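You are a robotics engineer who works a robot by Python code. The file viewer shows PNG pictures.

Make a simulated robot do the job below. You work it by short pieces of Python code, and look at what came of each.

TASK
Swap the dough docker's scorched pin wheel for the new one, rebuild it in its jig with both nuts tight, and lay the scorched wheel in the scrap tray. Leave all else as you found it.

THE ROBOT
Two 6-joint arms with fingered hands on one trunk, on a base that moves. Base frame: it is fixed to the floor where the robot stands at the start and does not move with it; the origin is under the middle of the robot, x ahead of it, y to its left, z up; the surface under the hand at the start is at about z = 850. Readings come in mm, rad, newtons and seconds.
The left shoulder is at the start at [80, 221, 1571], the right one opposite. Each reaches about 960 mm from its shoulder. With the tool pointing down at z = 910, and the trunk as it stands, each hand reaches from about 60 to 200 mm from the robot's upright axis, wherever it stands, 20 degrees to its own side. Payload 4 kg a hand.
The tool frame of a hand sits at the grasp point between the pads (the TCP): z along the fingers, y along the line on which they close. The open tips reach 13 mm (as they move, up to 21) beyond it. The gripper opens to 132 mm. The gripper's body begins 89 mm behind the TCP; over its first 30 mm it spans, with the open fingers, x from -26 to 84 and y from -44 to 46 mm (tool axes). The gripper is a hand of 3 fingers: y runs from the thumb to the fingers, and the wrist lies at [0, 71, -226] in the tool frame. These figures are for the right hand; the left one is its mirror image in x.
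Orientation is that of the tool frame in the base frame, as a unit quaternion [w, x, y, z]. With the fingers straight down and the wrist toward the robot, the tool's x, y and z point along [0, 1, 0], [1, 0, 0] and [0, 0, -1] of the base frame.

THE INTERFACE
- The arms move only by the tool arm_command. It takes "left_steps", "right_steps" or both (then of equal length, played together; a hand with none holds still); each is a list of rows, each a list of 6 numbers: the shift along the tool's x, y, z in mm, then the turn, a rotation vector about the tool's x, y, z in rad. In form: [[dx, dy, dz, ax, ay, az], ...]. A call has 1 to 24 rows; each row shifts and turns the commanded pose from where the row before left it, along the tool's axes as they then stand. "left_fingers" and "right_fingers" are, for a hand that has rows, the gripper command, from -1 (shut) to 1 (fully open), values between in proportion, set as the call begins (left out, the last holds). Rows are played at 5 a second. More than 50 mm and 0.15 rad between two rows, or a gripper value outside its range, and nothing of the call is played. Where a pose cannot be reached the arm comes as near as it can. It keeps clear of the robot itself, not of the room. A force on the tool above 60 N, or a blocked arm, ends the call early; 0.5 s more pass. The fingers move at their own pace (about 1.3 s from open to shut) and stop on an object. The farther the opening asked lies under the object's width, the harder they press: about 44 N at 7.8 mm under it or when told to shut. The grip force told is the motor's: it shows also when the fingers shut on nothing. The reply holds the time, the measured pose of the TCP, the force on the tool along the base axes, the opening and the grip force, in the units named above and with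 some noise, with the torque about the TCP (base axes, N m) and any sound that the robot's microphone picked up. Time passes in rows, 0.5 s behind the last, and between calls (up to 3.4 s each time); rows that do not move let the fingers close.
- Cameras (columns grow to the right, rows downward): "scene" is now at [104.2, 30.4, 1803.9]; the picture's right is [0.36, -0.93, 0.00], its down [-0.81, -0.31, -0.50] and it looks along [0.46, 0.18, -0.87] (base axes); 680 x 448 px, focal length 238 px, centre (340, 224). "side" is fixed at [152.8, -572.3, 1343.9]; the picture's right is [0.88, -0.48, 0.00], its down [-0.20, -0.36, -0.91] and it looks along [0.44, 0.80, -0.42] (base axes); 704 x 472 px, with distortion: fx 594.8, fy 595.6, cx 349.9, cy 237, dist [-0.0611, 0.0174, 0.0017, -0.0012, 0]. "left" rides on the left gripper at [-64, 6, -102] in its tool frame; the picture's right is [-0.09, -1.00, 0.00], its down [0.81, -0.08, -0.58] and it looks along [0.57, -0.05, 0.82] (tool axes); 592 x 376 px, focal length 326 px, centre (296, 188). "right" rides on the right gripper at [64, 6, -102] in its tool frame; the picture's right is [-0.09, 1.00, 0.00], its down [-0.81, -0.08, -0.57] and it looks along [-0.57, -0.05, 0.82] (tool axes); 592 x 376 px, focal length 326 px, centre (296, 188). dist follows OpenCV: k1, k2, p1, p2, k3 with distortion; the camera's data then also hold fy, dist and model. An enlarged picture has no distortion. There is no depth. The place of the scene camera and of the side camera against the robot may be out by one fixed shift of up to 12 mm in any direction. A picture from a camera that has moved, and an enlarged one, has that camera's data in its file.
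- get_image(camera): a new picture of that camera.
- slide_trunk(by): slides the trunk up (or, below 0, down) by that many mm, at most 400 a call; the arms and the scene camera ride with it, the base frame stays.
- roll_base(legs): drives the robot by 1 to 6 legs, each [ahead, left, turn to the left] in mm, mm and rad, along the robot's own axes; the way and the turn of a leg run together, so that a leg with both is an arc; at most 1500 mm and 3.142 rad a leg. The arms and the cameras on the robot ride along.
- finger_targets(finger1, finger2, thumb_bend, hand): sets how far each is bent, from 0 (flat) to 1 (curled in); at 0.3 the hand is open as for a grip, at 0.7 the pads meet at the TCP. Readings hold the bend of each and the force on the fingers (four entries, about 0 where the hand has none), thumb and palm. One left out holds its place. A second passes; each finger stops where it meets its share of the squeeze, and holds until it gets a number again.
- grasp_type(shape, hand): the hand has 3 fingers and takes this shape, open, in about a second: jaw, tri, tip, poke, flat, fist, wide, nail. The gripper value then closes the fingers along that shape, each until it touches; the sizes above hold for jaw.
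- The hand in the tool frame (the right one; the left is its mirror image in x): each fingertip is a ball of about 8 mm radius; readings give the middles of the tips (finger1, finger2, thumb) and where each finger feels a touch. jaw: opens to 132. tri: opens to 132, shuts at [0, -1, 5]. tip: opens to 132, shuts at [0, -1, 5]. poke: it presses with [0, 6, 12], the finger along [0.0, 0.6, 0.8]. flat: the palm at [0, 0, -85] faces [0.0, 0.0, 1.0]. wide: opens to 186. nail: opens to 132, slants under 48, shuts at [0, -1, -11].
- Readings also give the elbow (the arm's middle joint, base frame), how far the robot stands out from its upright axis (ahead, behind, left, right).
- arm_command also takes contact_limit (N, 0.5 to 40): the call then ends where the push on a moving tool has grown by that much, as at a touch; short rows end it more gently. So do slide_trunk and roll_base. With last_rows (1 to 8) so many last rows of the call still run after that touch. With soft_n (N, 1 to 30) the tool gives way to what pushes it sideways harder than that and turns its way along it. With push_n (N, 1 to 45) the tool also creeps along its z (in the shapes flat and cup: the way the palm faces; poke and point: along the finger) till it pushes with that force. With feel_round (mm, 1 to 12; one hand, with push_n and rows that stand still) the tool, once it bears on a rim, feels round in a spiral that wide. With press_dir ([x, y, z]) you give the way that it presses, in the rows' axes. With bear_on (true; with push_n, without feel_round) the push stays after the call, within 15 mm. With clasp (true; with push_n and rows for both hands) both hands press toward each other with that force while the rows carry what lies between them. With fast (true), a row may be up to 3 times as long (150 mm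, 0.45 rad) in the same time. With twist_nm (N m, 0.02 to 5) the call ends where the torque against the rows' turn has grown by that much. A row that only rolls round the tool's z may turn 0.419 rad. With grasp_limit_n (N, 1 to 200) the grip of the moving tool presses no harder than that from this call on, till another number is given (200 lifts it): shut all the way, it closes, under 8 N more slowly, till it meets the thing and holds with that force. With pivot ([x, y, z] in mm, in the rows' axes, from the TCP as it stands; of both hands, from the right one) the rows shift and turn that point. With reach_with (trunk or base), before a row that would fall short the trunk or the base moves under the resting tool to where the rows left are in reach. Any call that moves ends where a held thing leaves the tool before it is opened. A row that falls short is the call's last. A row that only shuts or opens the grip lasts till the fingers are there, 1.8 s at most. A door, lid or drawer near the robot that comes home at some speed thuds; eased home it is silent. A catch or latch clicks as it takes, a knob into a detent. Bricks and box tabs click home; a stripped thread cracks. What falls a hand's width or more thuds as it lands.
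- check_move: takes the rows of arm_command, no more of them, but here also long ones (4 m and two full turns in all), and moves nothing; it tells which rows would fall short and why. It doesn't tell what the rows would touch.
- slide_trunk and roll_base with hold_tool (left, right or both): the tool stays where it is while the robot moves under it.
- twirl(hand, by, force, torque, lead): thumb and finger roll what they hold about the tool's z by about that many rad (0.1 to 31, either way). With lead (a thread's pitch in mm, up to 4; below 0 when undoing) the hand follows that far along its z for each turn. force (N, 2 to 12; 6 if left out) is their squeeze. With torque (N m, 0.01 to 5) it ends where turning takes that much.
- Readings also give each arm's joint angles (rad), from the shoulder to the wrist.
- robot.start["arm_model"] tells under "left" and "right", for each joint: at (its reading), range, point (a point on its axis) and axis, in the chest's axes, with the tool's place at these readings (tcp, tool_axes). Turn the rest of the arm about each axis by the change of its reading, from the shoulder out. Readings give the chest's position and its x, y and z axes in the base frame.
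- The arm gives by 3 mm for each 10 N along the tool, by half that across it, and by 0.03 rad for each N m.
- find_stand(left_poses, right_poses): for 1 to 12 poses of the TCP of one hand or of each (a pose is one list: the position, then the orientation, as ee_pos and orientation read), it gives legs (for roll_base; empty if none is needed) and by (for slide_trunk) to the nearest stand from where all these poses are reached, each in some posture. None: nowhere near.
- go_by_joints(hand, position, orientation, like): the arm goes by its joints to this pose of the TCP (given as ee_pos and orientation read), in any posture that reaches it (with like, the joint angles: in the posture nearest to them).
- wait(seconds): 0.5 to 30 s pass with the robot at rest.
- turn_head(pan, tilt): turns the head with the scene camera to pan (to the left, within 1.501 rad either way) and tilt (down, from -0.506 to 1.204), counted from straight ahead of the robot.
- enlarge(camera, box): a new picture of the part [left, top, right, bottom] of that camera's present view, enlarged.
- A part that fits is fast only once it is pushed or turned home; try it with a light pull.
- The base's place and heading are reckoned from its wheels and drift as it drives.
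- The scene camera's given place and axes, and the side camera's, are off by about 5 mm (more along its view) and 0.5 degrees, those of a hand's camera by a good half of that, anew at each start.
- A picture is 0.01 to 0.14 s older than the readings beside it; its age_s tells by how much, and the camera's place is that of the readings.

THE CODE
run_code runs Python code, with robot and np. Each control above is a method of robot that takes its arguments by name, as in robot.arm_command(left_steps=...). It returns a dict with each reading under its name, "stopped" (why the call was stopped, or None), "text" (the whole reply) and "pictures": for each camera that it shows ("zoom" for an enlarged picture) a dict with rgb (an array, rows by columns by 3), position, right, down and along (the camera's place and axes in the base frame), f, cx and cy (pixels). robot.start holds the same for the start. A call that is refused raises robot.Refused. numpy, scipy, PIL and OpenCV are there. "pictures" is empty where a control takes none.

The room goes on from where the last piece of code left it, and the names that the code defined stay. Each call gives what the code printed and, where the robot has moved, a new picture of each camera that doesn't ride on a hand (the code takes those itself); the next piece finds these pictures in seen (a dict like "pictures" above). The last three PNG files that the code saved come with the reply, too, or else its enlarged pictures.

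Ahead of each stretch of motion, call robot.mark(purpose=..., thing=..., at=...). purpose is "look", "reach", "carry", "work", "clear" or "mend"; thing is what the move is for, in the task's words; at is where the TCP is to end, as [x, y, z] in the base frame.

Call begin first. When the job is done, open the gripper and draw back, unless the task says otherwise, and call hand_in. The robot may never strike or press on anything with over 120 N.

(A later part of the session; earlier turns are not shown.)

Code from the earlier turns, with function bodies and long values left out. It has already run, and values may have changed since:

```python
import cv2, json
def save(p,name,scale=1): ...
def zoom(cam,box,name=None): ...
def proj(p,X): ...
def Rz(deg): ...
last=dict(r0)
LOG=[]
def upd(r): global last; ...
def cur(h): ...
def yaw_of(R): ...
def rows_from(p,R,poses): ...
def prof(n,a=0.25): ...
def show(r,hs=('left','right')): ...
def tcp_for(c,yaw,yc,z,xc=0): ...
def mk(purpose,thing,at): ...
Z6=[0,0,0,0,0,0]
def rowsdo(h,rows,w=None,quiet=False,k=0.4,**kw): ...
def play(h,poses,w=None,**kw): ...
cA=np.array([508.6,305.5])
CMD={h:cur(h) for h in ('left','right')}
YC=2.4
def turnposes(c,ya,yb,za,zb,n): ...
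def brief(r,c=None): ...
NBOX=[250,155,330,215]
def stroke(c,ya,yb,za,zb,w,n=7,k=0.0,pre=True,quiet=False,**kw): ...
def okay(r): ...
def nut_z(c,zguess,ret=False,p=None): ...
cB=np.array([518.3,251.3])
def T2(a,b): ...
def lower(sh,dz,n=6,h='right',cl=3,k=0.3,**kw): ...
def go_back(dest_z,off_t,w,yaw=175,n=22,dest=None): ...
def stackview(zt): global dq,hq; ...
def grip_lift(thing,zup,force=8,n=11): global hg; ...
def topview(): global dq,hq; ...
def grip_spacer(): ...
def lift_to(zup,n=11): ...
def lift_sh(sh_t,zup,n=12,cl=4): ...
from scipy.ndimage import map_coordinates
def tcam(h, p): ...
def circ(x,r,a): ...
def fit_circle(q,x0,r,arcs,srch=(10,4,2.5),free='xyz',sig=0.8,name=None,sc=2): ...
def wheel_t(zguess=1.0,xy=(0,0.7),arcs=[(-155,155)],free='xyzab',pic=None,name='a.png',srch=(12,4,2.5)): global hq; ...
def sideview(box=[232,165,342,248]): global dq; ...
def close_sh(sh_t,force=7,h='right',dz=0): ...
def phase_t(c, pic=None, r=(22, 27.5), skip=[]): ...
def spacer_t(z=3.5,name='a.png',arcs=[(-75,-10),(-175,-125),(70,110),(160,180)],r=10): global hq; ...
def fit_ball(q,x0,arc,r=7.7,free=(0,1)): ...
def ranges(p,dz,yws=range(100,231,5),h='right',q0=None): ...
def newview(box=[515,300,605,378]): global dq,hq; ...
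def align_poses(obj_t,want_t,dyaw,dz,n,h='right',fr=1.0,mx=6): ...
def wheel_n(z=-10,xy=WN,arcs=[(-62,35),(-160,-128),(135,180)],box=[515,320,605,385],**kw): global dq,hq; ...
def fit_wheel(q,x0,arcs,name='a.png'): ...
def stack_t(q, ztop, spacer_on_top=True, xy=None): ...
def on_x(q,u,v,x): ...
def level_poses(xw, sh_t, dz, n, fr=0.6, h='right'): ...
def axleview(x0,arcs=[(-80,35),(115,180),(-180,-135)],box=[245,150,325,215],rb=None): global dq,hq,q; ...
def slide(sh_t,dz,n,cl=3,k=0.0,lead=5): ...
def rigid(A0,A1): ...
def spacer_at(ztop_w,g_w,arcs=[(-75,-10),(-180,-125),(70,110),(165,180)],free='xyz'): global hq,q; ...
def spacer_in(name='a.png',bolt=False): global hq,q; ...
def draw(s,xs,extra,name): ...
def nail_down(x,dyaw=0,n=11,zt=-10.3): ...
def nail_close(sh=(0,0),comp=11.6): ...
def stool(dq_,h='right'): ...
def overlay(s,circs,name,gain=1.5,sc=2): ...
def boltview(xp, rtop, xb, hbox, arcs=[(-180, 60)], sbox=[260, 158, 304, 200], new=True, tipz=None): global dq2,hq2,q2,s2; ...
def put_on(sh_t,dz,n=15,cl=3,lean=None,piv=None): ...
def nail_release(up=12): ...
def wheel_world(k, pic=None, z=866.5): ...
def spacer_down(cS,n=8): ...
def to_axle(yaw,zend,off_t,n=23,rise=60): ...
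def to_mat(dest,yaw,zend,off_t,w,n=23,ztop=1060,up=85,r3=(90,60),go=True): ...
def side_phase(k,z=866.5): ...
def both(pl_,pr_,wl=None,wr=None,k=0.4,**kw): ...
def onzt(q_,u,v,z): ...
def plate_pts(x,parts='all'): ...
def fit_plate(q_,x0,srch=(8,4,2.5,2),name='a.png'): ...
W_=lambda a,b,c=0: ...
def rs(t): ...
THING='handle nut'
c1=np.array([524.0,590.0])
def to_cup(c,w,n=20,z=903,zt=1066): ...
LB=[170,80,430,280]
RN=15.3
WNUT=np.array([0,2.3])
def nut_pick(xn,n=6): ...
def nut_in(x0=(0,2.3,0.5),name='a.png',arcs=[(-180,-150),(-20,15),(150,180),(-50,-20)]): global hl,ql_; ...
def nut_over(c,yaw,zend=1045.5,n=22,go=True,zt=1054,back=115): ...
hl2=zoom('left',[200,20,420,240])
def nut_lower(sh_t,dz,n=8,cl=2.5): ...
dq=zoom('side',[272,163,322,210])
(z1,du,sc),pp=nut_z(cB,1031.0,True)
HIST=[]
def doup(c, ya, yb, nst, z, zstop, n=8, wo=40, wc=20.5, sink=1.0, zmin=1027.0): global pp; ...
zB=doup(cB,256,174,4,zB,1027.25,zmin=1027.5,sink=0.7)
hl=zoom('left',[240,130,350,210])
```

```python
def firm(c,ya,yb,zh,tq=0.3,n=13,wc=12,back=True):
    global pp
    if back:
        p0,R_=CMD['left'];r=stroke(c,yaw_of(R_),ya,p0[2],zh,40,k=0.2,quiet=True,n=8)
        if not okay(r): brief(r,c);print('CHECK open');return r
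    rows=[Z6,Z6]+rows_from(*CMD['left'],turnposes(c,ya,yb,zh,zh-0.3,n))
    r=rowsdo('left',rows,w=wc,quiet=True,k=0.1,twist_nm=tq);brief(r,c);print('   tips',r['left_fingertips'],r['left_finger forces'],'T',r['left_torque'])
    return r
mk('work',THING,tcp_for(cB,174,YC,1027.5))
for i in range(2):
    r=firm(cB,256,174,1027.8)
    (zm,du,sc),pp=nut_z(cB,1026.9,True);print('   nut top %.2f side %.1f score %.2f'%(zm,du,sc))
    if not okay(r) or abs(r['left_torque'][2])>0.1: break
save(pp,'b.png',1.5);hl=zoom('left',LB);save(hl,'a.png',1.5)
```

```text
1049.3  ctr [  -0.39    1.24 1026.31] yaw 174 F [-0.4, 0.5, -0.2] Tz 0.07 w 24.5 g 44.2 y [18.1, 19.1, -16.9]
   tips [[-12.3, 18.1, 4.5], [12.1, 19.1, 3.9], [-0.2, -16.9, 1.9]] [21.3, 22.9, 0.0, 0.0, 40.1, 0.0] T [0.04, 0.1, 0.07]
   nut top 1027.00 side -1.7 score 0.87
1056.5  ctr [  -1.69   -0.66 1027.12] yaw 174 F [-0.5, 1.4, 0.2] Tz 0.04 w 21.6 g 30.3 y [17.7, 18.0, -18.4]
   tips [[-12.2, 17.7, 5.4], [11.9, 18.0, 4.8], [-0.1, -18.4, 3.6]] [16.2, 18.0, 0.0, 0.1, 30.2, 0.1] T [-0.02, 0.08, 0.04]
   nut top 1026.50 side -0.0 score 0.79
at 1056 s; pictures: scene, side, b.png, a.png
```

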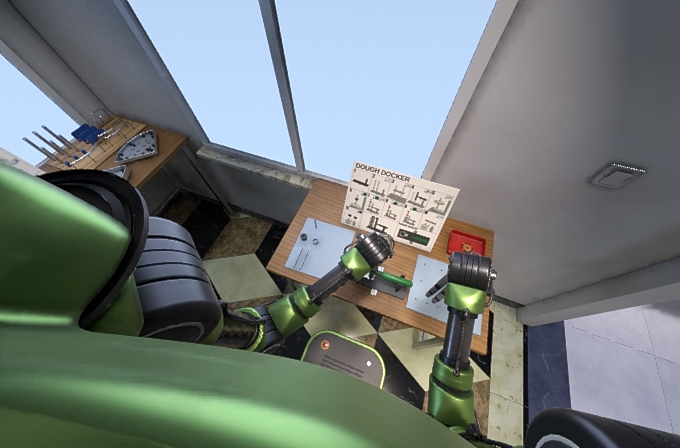

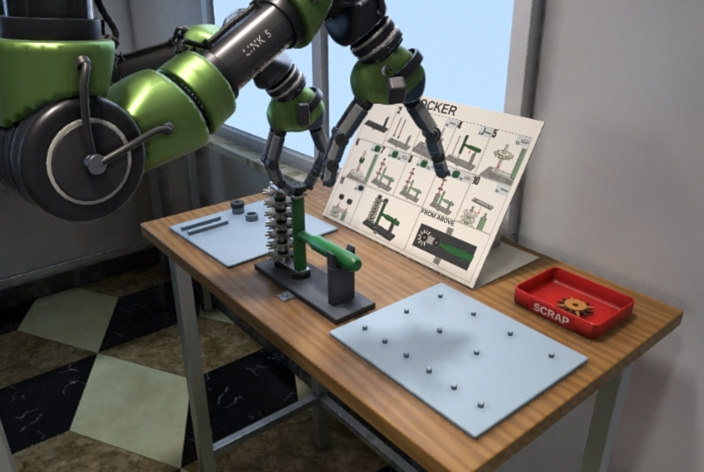

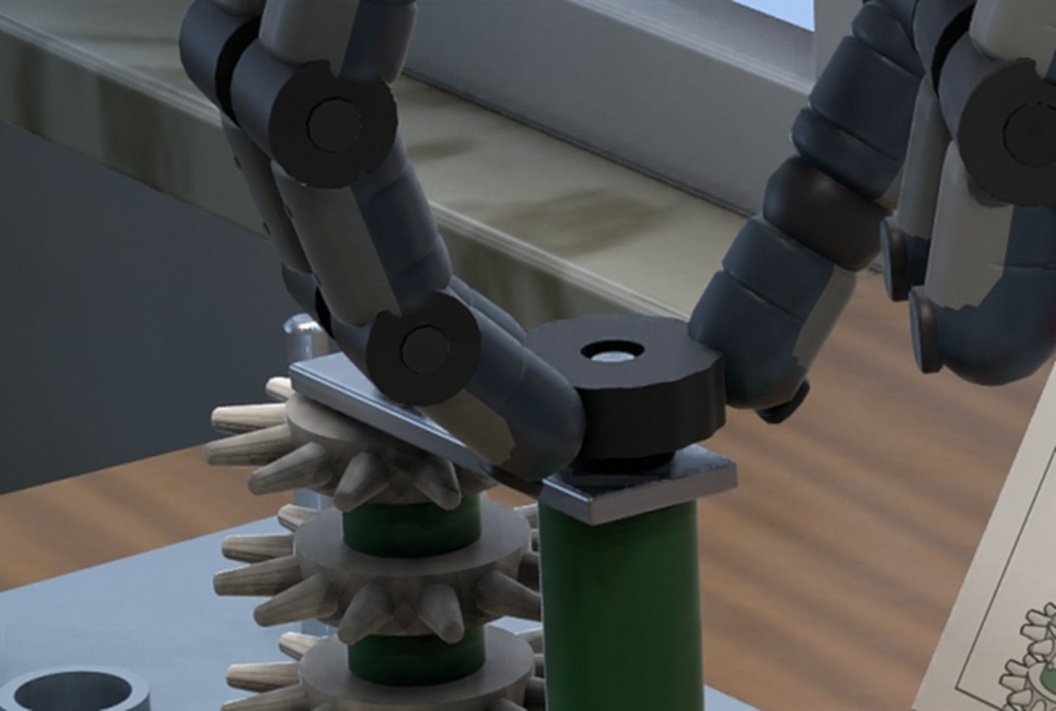

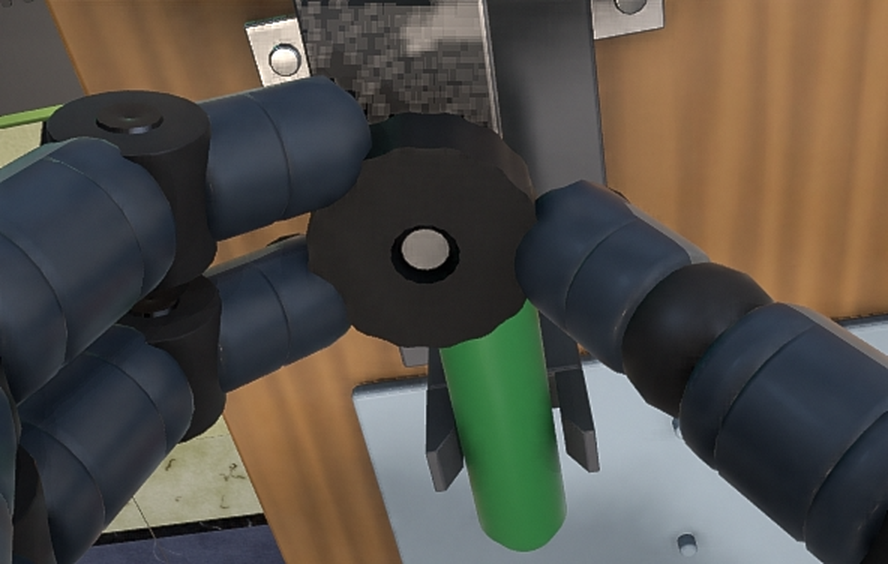

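```python
r=firm(cB,256,174,1027.8,n=15)
(zm,du,sc),pp=nut_z(cB,1026.5,True);print('   nut top %.2f side %.1f score %.2f'%(zm,du,sc))
save(pp,'b.png',1.5);hl=zoom('left',LB);save(hl,'a.png',1.5)
```

```text
1064.0  ctr [  -1.59    0.33 1026.71] yaw 174 F [0.3, -0.3, 0.5] Tz 0.21 w 23.1 g 44.4 y [19.5, 18.9, -16.2]
   tips [[-12.1, 19.5, 4.3], [12.1, 18.9, 4.5], [0.4, -16.2, 1.7]] [22.2, 29.6, 0.0, 0.0, 42.4, 0.0] T [-0.03, 0.08, 0.21]
   nut top 1026.35 side -1.1 score 0.73
at 1064 s; pictures: scene, side, b.png, a.png
```

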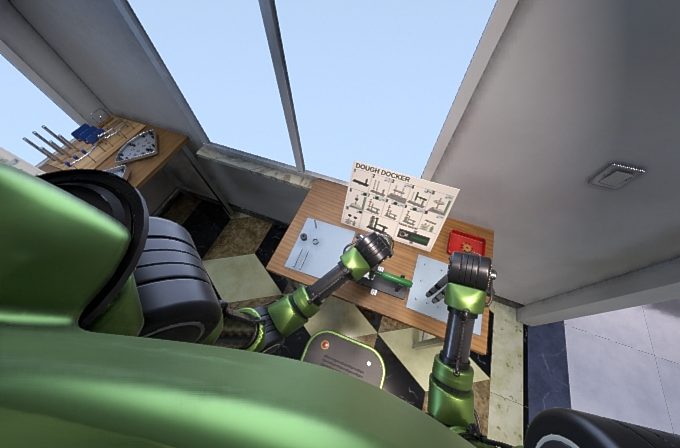

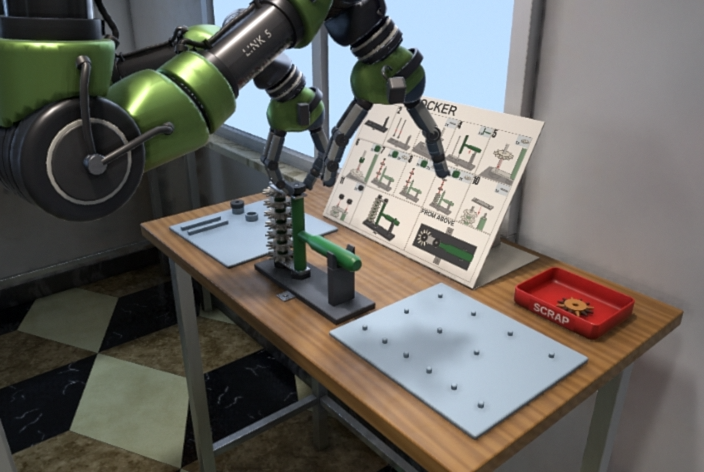

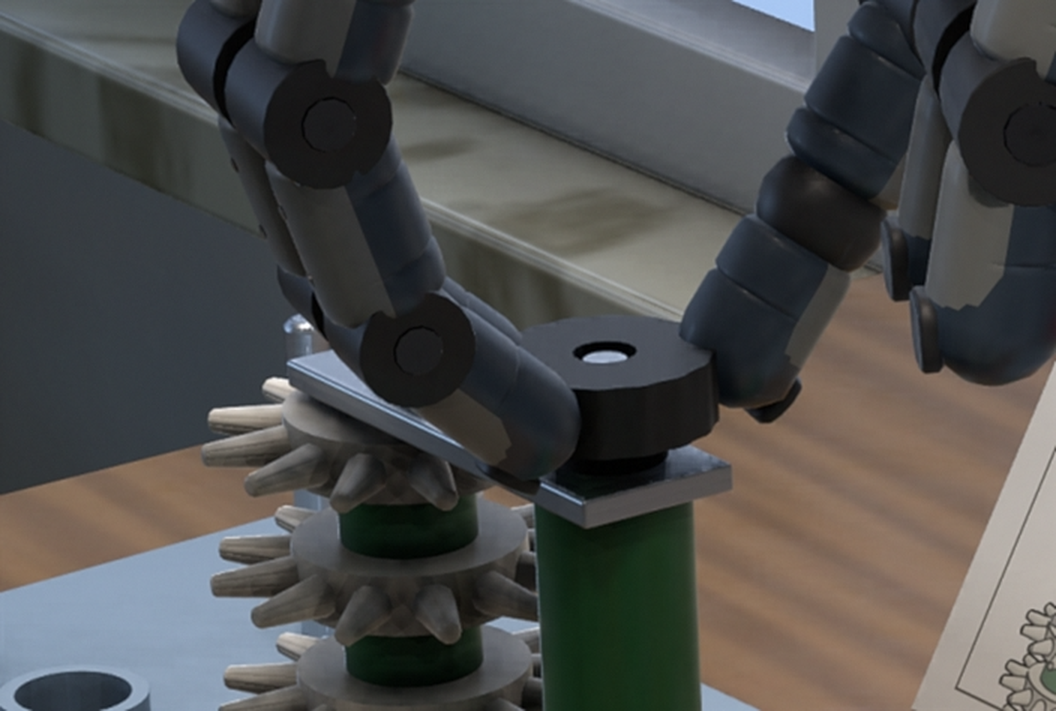

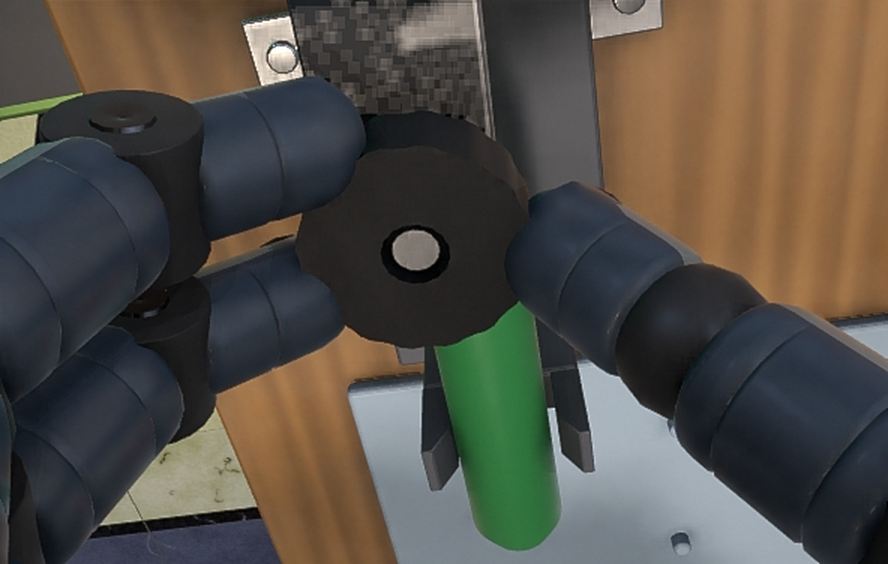

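```python
r=firm(cB,236,176,1027.6,tq=0.42,n=20,wc=10)
save(zoom('side',NBOX),'b.png',1.5);hl=zoom('left',LB);save(hl,'a.png',1.5);print(r['text'][-900:])
```

```text
1072.1 stopped in row 13 (left hand): the torque grew by the amount asked; the commanded pose is now the measured one ctr [  -2.07    0.59 1027.71] yaw 210 F [-0.8, 0.0, 0.1] Tz 0.33 w 22.4 g 43.8 y [15.1, 19.1, -17.1]
   tips [[-12.4, 15.1, 4.3], [11.8, 19.1, 4.9], [0.4, -17.1, 1.9]] [17.8, 30.3, 0.1, 0.0, 43.7, 0.1] T [-0.09, 0.06, 0.33]
ght_orientation: [0.001, -0.573, 0.82, 0.002]
right_ft_force: [-0.8, 0.2, -0.6]
right_torque: [0.01, 0.0, -0.03]
right_width: 132.0
right_finger_force: 0.1
right_shape: nail
right_bend: [0.3, 0.3, 0.28]
right_finger forces: [0.0, 0.0, 0.0, 0.0, 0.0, 0.0]
right_fingertips: [[11.8, 74.1, 5.0], [-11.9, 74.0, 4.8], [0.2, -75.1, 3.1]]
right_joint angles: [-0.154, -0.225, 0.0, 2.281, -0.417, -1.487, -2.545]
right_elbow: [174.1, -51.1, 1207.6]
left joints allow a turn about the tool's z of: [0.698, -0.873]
trunk travel left (down, up): [-834.0, 6.0]
robot x, y, heading: [100.3, 168.5, 0.177]
stands out: [493.0, 290.0, 321.0, 303.0]
chest position: [101.9, 166.8, 1581.4]
chest axes: [[0.9841, 0.1778, -0.0014], [-0.1778, 0.9841, 0.0002], [0.0014, 0.0, 1.0]]
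head pan, tilt: [0.367, 1.047]
stopped in row 13 (left hand): the torque grew by the amount asked; the commanded pose is now the measured one
at 1072 s; pictures: scene, side, b.png, a.png
```

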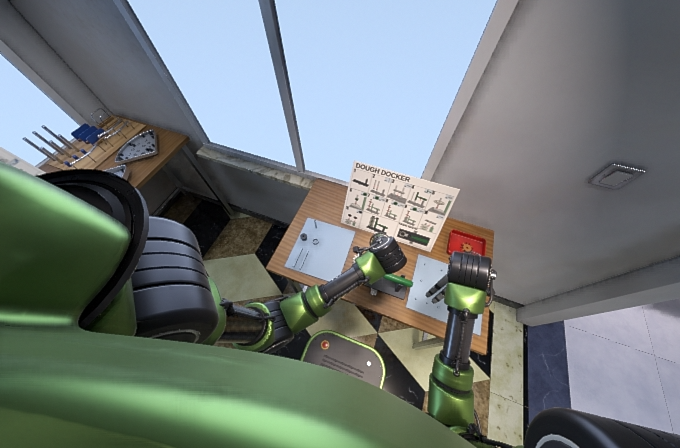

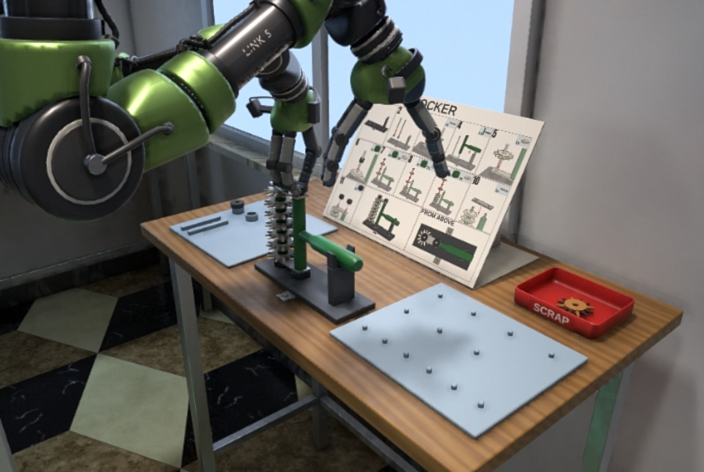

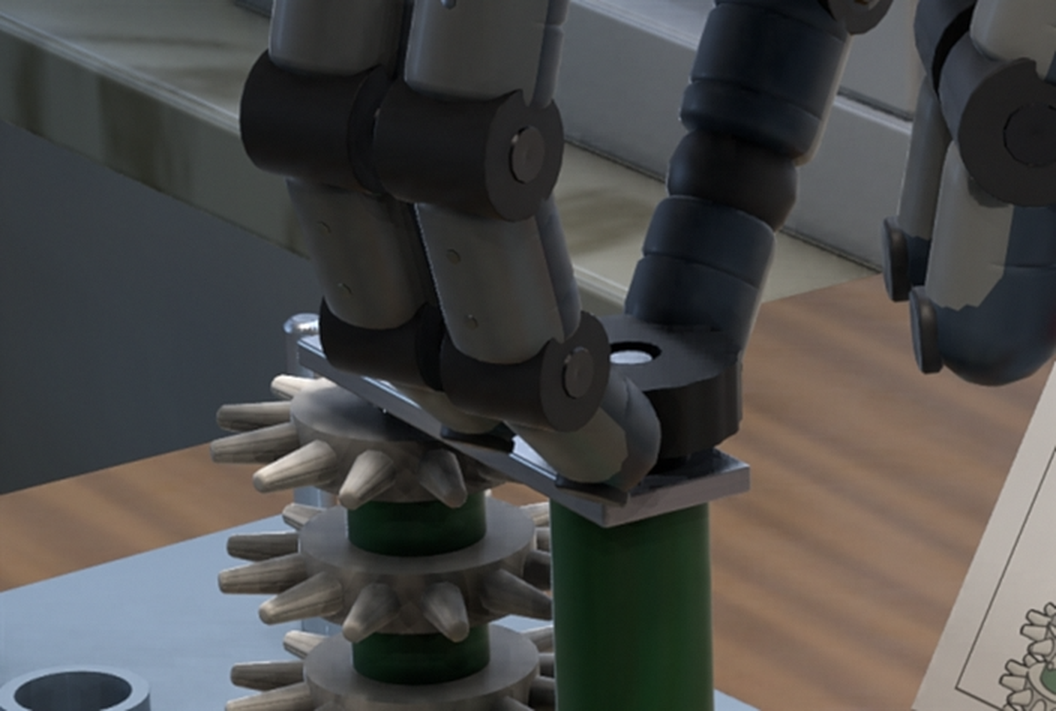

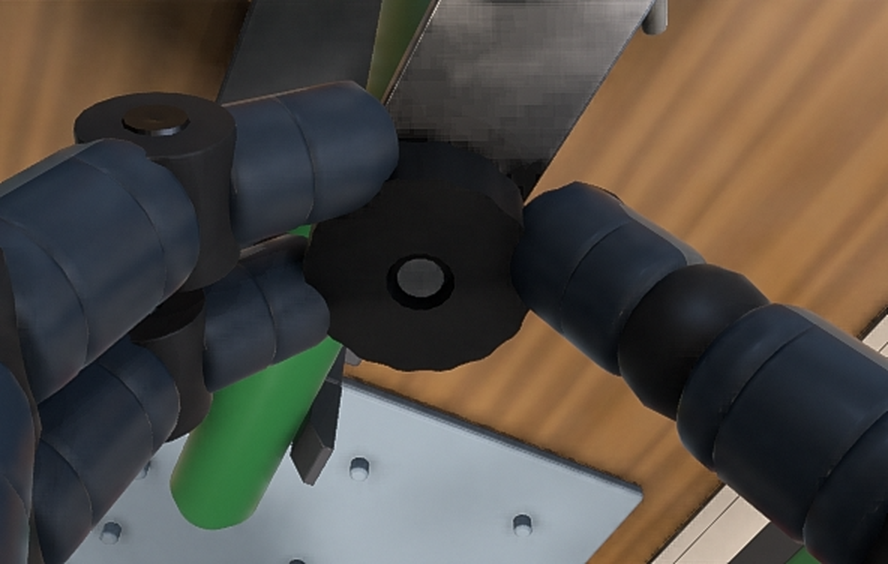

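```python
def lobes(pic,x0):
    q_=tcam('left',pic);xh_,e=fit_circle(q_,x0,4.35,[(-70,70)],free='xy',srch=(10,5,3))
    g=np.log(cv2.GaussianBlur(q_['rgb'].astype(np.float32),(0,0),0.7)+12);a=np.radians(np.arange(-55,36,1.0));rr=np.arange(14.0,16.4,0.02);R1=[]
    for an in a:
        P=proj(q_,xh_[:3]+np.c_[rr*np.cos(an),rr*np.sin(an),0*rr]);V=np.stack([map_coordinates(g[...,c],[P[:,1]-.5,P[:,0]-.5],order=3) for c in range(3)],-1)
        R1.append(rr[np.linalg.norm(np.gradient(V,axis=0),axis=1).argmax()])
    R1=np.array(R1);R1-=np.polyval(np.polyfit(a,R1,2),a);out=[]
    for n_ in (12,14,16,18):
        A_=np.c_[np.cos(n_*a),np.sin(n_*a)];s_=np.linalg.lstsq(A_,R1,rcond=None)[0];out.append((n_,round(np.hypot(*s_),3),round((yaw_of(cur('left')[1])-np.degrees(np.arctan2(s_[1],s_[0]))/n_)%(360/n_),1)))
    return xh_[:3],out
print(lobes(hl,[3.5,2.5,0.8]))
p0,R_=CMD['left'];piv=np.array([3.3,2.5,0]);O=p0+R_@piv
poses=[]
for x_ in prof(9,0.25):
    R1=Rz(-13*x_)@R_;poses.append((O-R1@(piv+[2.8*x_,0,0]),R1))
r=play('left',poses,k=0.0,twist_nm=0.2,quiet=True);brief(r,cB);print(r['left_fingertips'],r['left_finger forces'],r['left_torque'])
save(zoom('side',NBOX),'b.png',1.5);hl=zoom('left',LB);save(hl,'a.png',1.5);print(lobes(hl,[4.8,2.5,0.8]))
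```

```text
(array([3.38, 2.25, 0.8 ]), [(12, np.float64(0.127), np.float64(6.0)), (14, np.float64(0.261), np.float64(10.6)), (16, np.float64(0.332), np.float64(12.4)), (18, np.float64(0.331), np.float64(13.3))])
1075.5  ctr [  -1.4     3.8  1027.13] yaw 197 F [-1.5, 4.8, -0.4] Tz 0.2 w 17.3 g 42.2 y [-4.8, 23.7, -12.7]
[[-11.9, -4.8, -4.5], [12.0, 23.7, 6.6], [0.3, -12.7, 2.7]] [0.0, 30.7, 0.0, 0.1, 36.8, 0.1] [-0.07, 0.11, 0.2]
(array([3.27, 2.46, 0.8 ]), [(12, np.float64(0.183), np.float64(2.6)), (14, np.float64(0.144), np.float64(8.2)), (16, np.float64(0.086), np.float64(5.3)), (18, np.float64(0.223), np.float64(6.1))])
at 1076 s; pictures: scene, side, b.png, a.png
```

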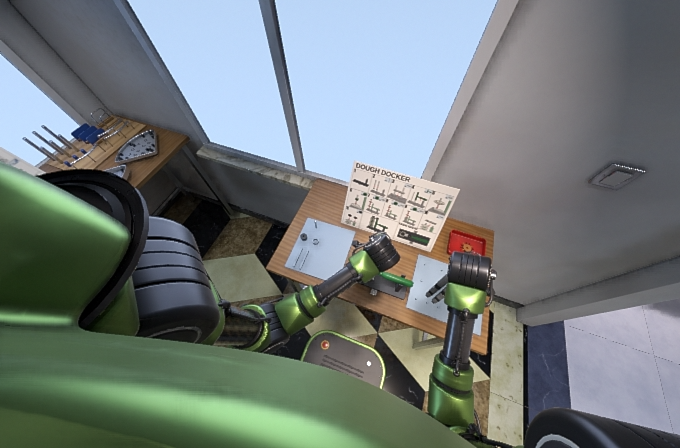

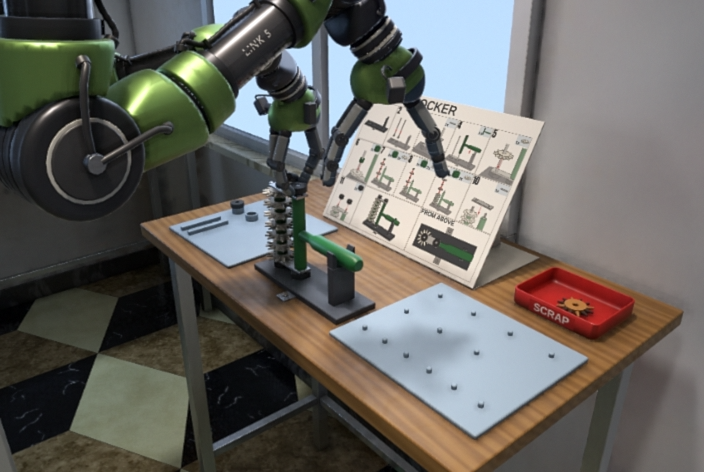

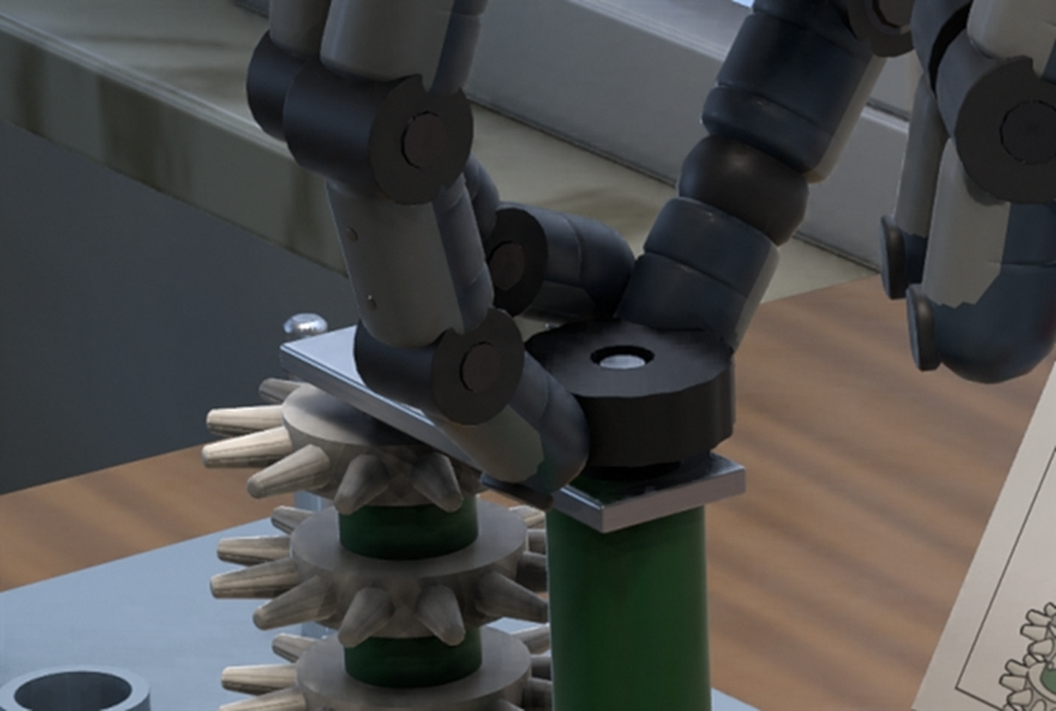

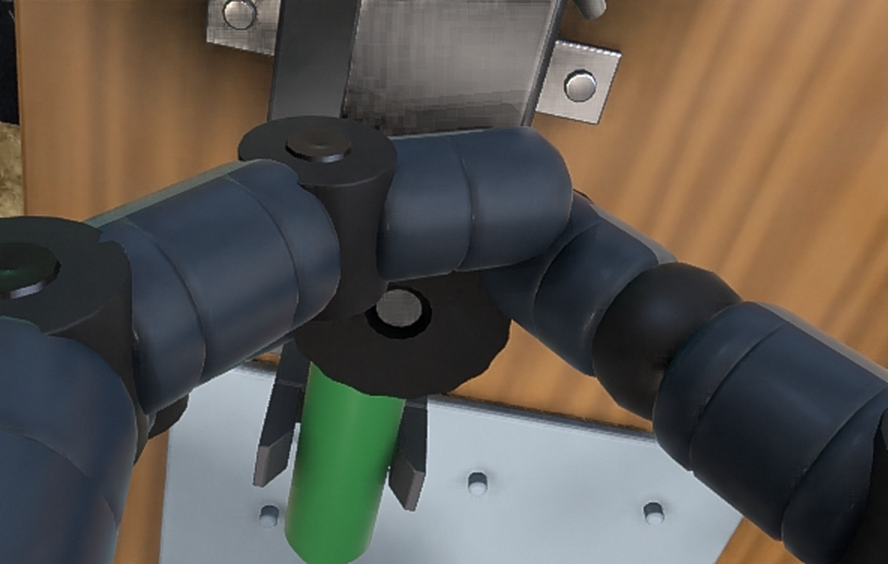

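```python
print(last['left_bend'],[l['left_bend'] for l in LOG if 75<l['time_s']<80])
p0,R_=CMD['left'];mk('mend',THING,p0+[0,0,14])
r=upd(robot.finger_targets(hand='left',finger2=0.56,thumb_bend=0.56));show(r,('left',))
save(zoom('side',NBOX),'b.png',1.5);hl=zoom('left',LB);save(hl,'a.png',1.5)
```

```text
[0.78, 0.6, 0.65] [[0.82, 0.56, 0.55], [0.82, 0.56, 0.55], [0.57, 0.57, 0.57]]
t 1076.7 stopped: None
left pos [519.5, 254.8, 1026.2] yaw 196.5 tilt [-0.5   0.09] F [0.7, 0.2, 0.5] T [0.02, 0.01, -0.02] w 12.7 gf 0.0 fingers
   tips [[-11.8, -9.5, -7.9], [12.3, 30.4, 5.3], [-0.3, -32.8, 3.4]] ff [0.1, 0.1, 0.0, 0.1, 0.0, 0.0] q [-0.661, -0.065, 0.0, 1.888, -0.48, -1.323, -2.372]
{'left_mean force': [-0.14, 1.23, 0.05], 'right_mean force': [0.08, -0.23, -0.28]}
at 1077 s; pictures: scene, side, b.png, a.png
```

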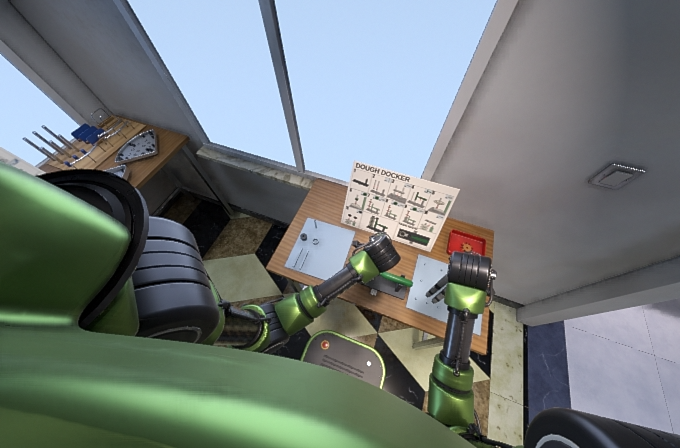

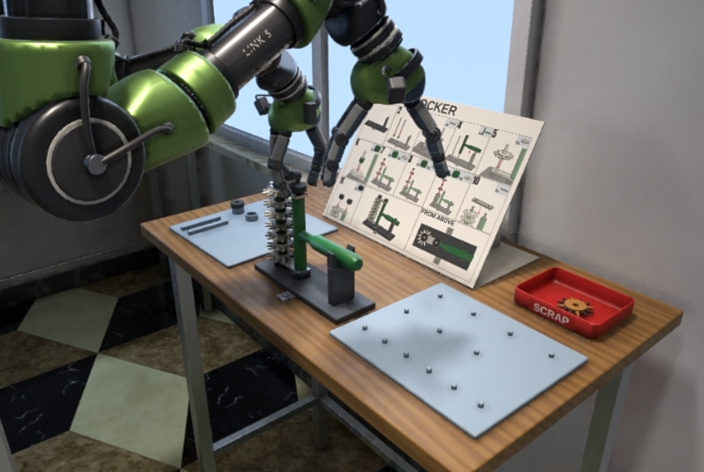

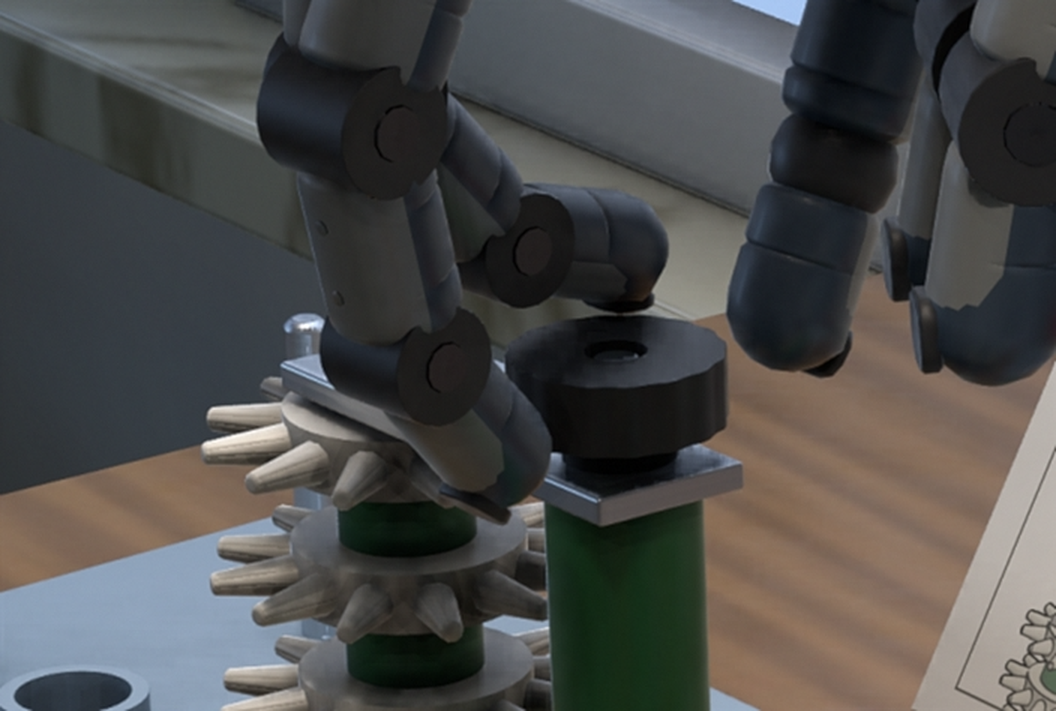

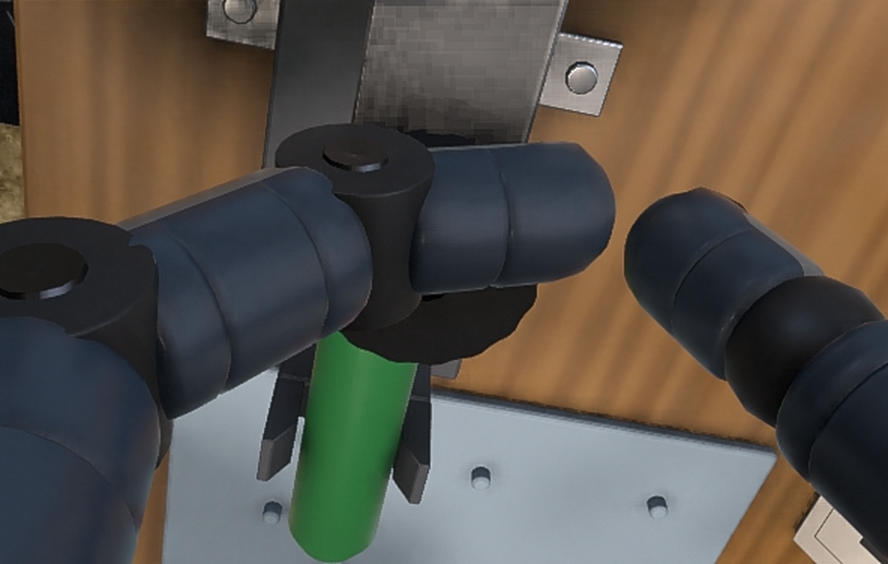

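```python
CMD['left']=(0.5*(CMD['left'][0]+cur('left')[0]),cur('left')[1])
p0,R_=CMD['left']
r=play('left',[(p0+[0,0,z_],R_) for z_ in (3,9,16)],k=0.2,quiet=True);brief(r,cB);assert r['stopped'] is None
THING='axle nut'
r=to_cup(c1,44,n=22)
hl=zoom('left',LB);ql_=tcam('left',hl)
xn,e=fit_circle(ql_,[0,2.2,23],4.35,[(-180,180)],free='xy',srch=(14,8,4));print(xn,e)
xo,e=fit_circle(ql_,xn,RN,[(-100,100)],free='xyz',srch=(8,4,3),name='a.png');print(xo,e)
save(zoom('side',[250,160,325,215]),'b.png',1.6);save(zoom('side',[245,235,385,325]),'c.png',1.6)
```

```text
1077.8  ctr [  -0.8     3.12 1042.82] yaw 197 F [-0.1, 0.0, -0.2] Tz 0.03 w 12.6 g 0.0 y [-9.5, 30.4, -32.1]
(np.float64(32.6), np.float64(0.09), np.float64(0.4), np.float64(0.0))
t 1082.6 stopped: None
left pos [526.1, 591.3, 902.3] yaw 244.9 tilt [ 0.51 -0.35] F [0.7, 1.2, -0.3] T [-0.02, -0.01, 0.03] w 43.5 gf 0.0 tip
   tips [[-12.3, 29.9, 5.2], [11.4, 30.4, 4.4], [-0.1, -30.3, 3.9]] ff [0.0, 0.0, 0.0, 0.0, 0.1, 0.0] q [0.173, 0.012, 0.0, 1.442, -0.565, -0.991, -2.152]
{"left joints allow a turn about the tool's z of": [0.524, -5.411]}
   err [ 1.09 -0.88 -0.7 ]
[ 0.27  1.86 23.    0.    0.  ] 0.5809855919790601
[-1.8   2.12 19.27  0.    0.  ] 0.5010967677662865
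at 1083 s; pictures: scene, side, a.png, b.png, c.png
```

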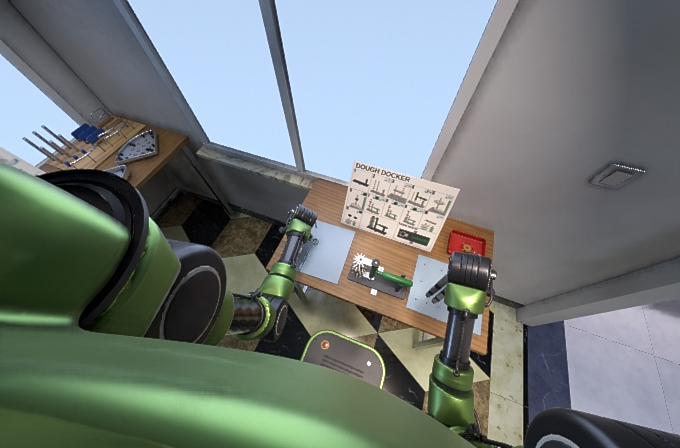

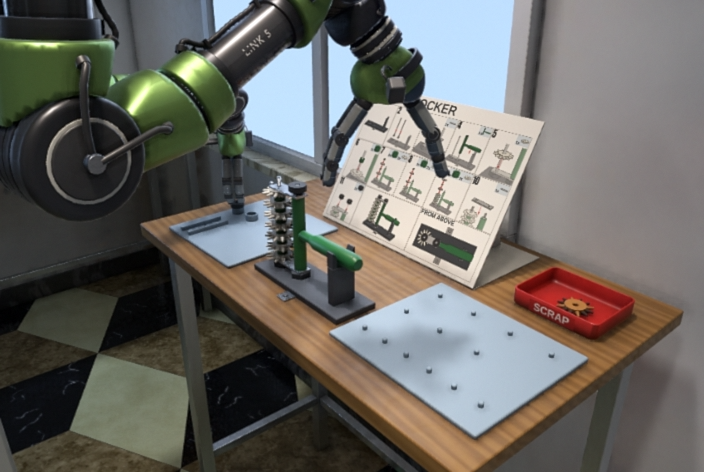

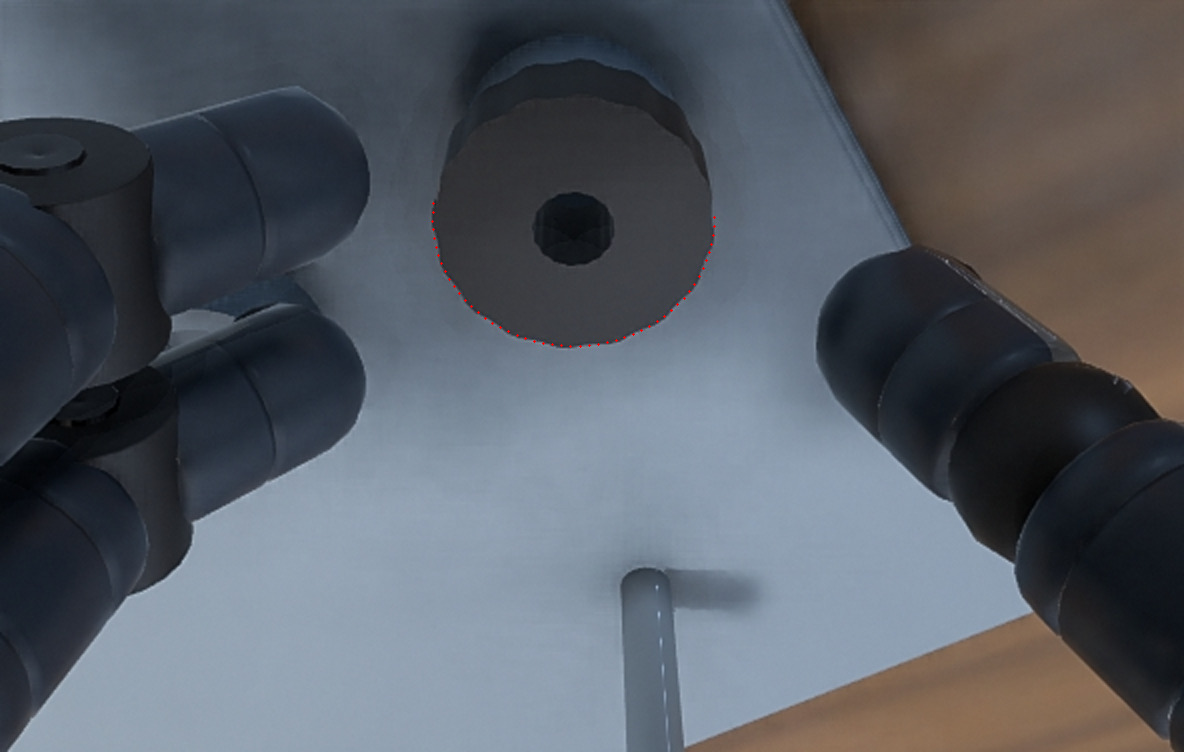

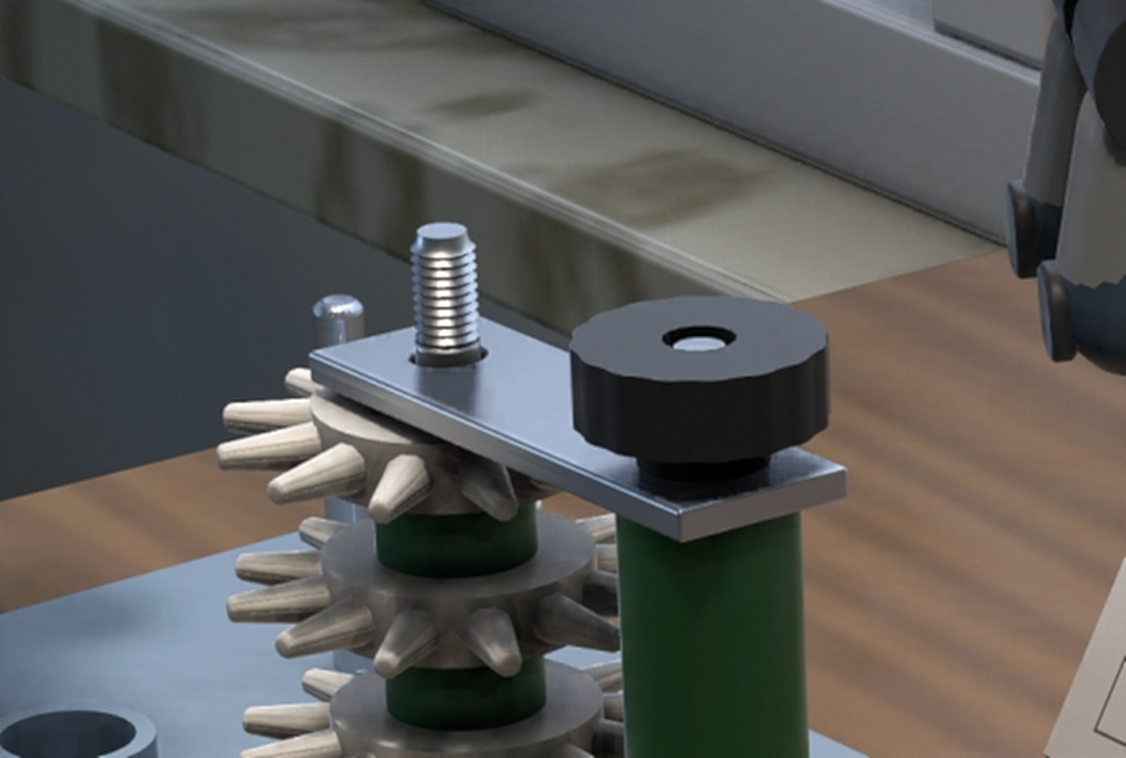

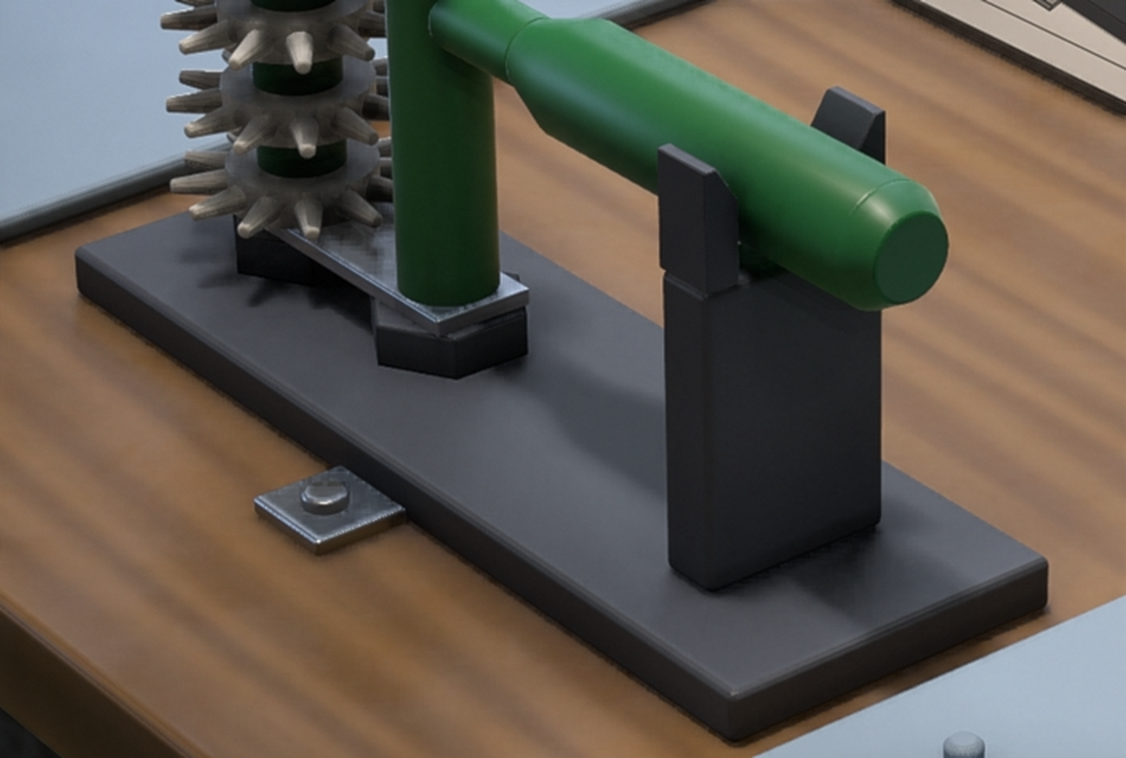

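```python
r=nut_pick([-0.7,2.0,21.4])
xh=nut_in(name='c.png')
assert okay(r) and r['left_finger_force']>8 and np.linalg.norm(xh[:2]-WNUT)<1.5
r=nut_over(cA,250)
xh=nut_in();hl2=zoom('left',[120,40,420,280]);save(hl2,'a.png',2)
dq=zoom('side',[258,153,308,200]);save(dq,'b.png',2)
```

```text
shift [-0.51  0.57  0.  ] turn 0 dz -20.5
t 1085.0 stopped: None
left pos [525.2, 590.9, 881.8] yaw 244.9 tilt [ 0.51 -0.35] F [-0.1, -0.1, -0.5] T [0.01, 0.01, 0.0] w 39.5 gf 0.1 tip
   tips [[-12.0, 27.9, 4.8], [11.8, 28.2, 4.7], [0.6, -29.3, 4.1]] ff [0.0, 0.0, 0.1, 0.1, 0.0, 0.1] q [0.171, 0.023, 0.0, 1.367, -0.592, -0.937, -2.108]
{"left joints allow a turn about the tool's z of": [0.524, -5.411]}
   err [ 0.26 -1.49 -0.42]
t 1086.4 stopped: None
left pos [525.4, 590.8, 881.9] yaw 244.9 tilt [ 0.51 -0.35] F [0.6, -0.5, 0.3] T [-0.01, 0.02, 0.02] w 24.9 gf 23.5 tip
   tips [[-11.6, 18.3, 5.7], [11.6, 17.7, 4.3], [0.1, -17.8, 1.9]] ff [11.1, 10.4, 0.0, 0.0, 20.4, 0.1] q [0.171, 0.023, 0.0, 1.367, -0.59, -0.937, -2.108]
{'left_mean force': [-0.26, -0.26, 0.02], 'left_touch': [[-9.0, 14.3, 3.4], [8.7, 14.3, 4.0], [-0.1, -11.8, 3.0]], 'right_mean force': [0.0, 0.19, 0.27], "left joints allow a turn about the tool's z of": [0.524, -5.411]}
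   err [ 0.46 -1.59 -0.32]
hole [1.84 2.13 0.5 ] 0.41381015297711654 rim [-1.42  2.44 -4.19] 0.38368949356843535
Traceback (most recent call last):
  File "code228", line 3, in <module>
    assert okay(r) and r['left_finger_force']>8 and np.linalg.norm(xh[:2]-WNUT)<1.5
           ^^^^^^^^^^^^^^^^^^^^^^^^^^^^^^^^^^^^^^^^^^^^^^^^^^^^^^^^^^^^^^^^^^^^^^^^
AssertionError
at 1086 s; pictures: scene, side, c.png
```

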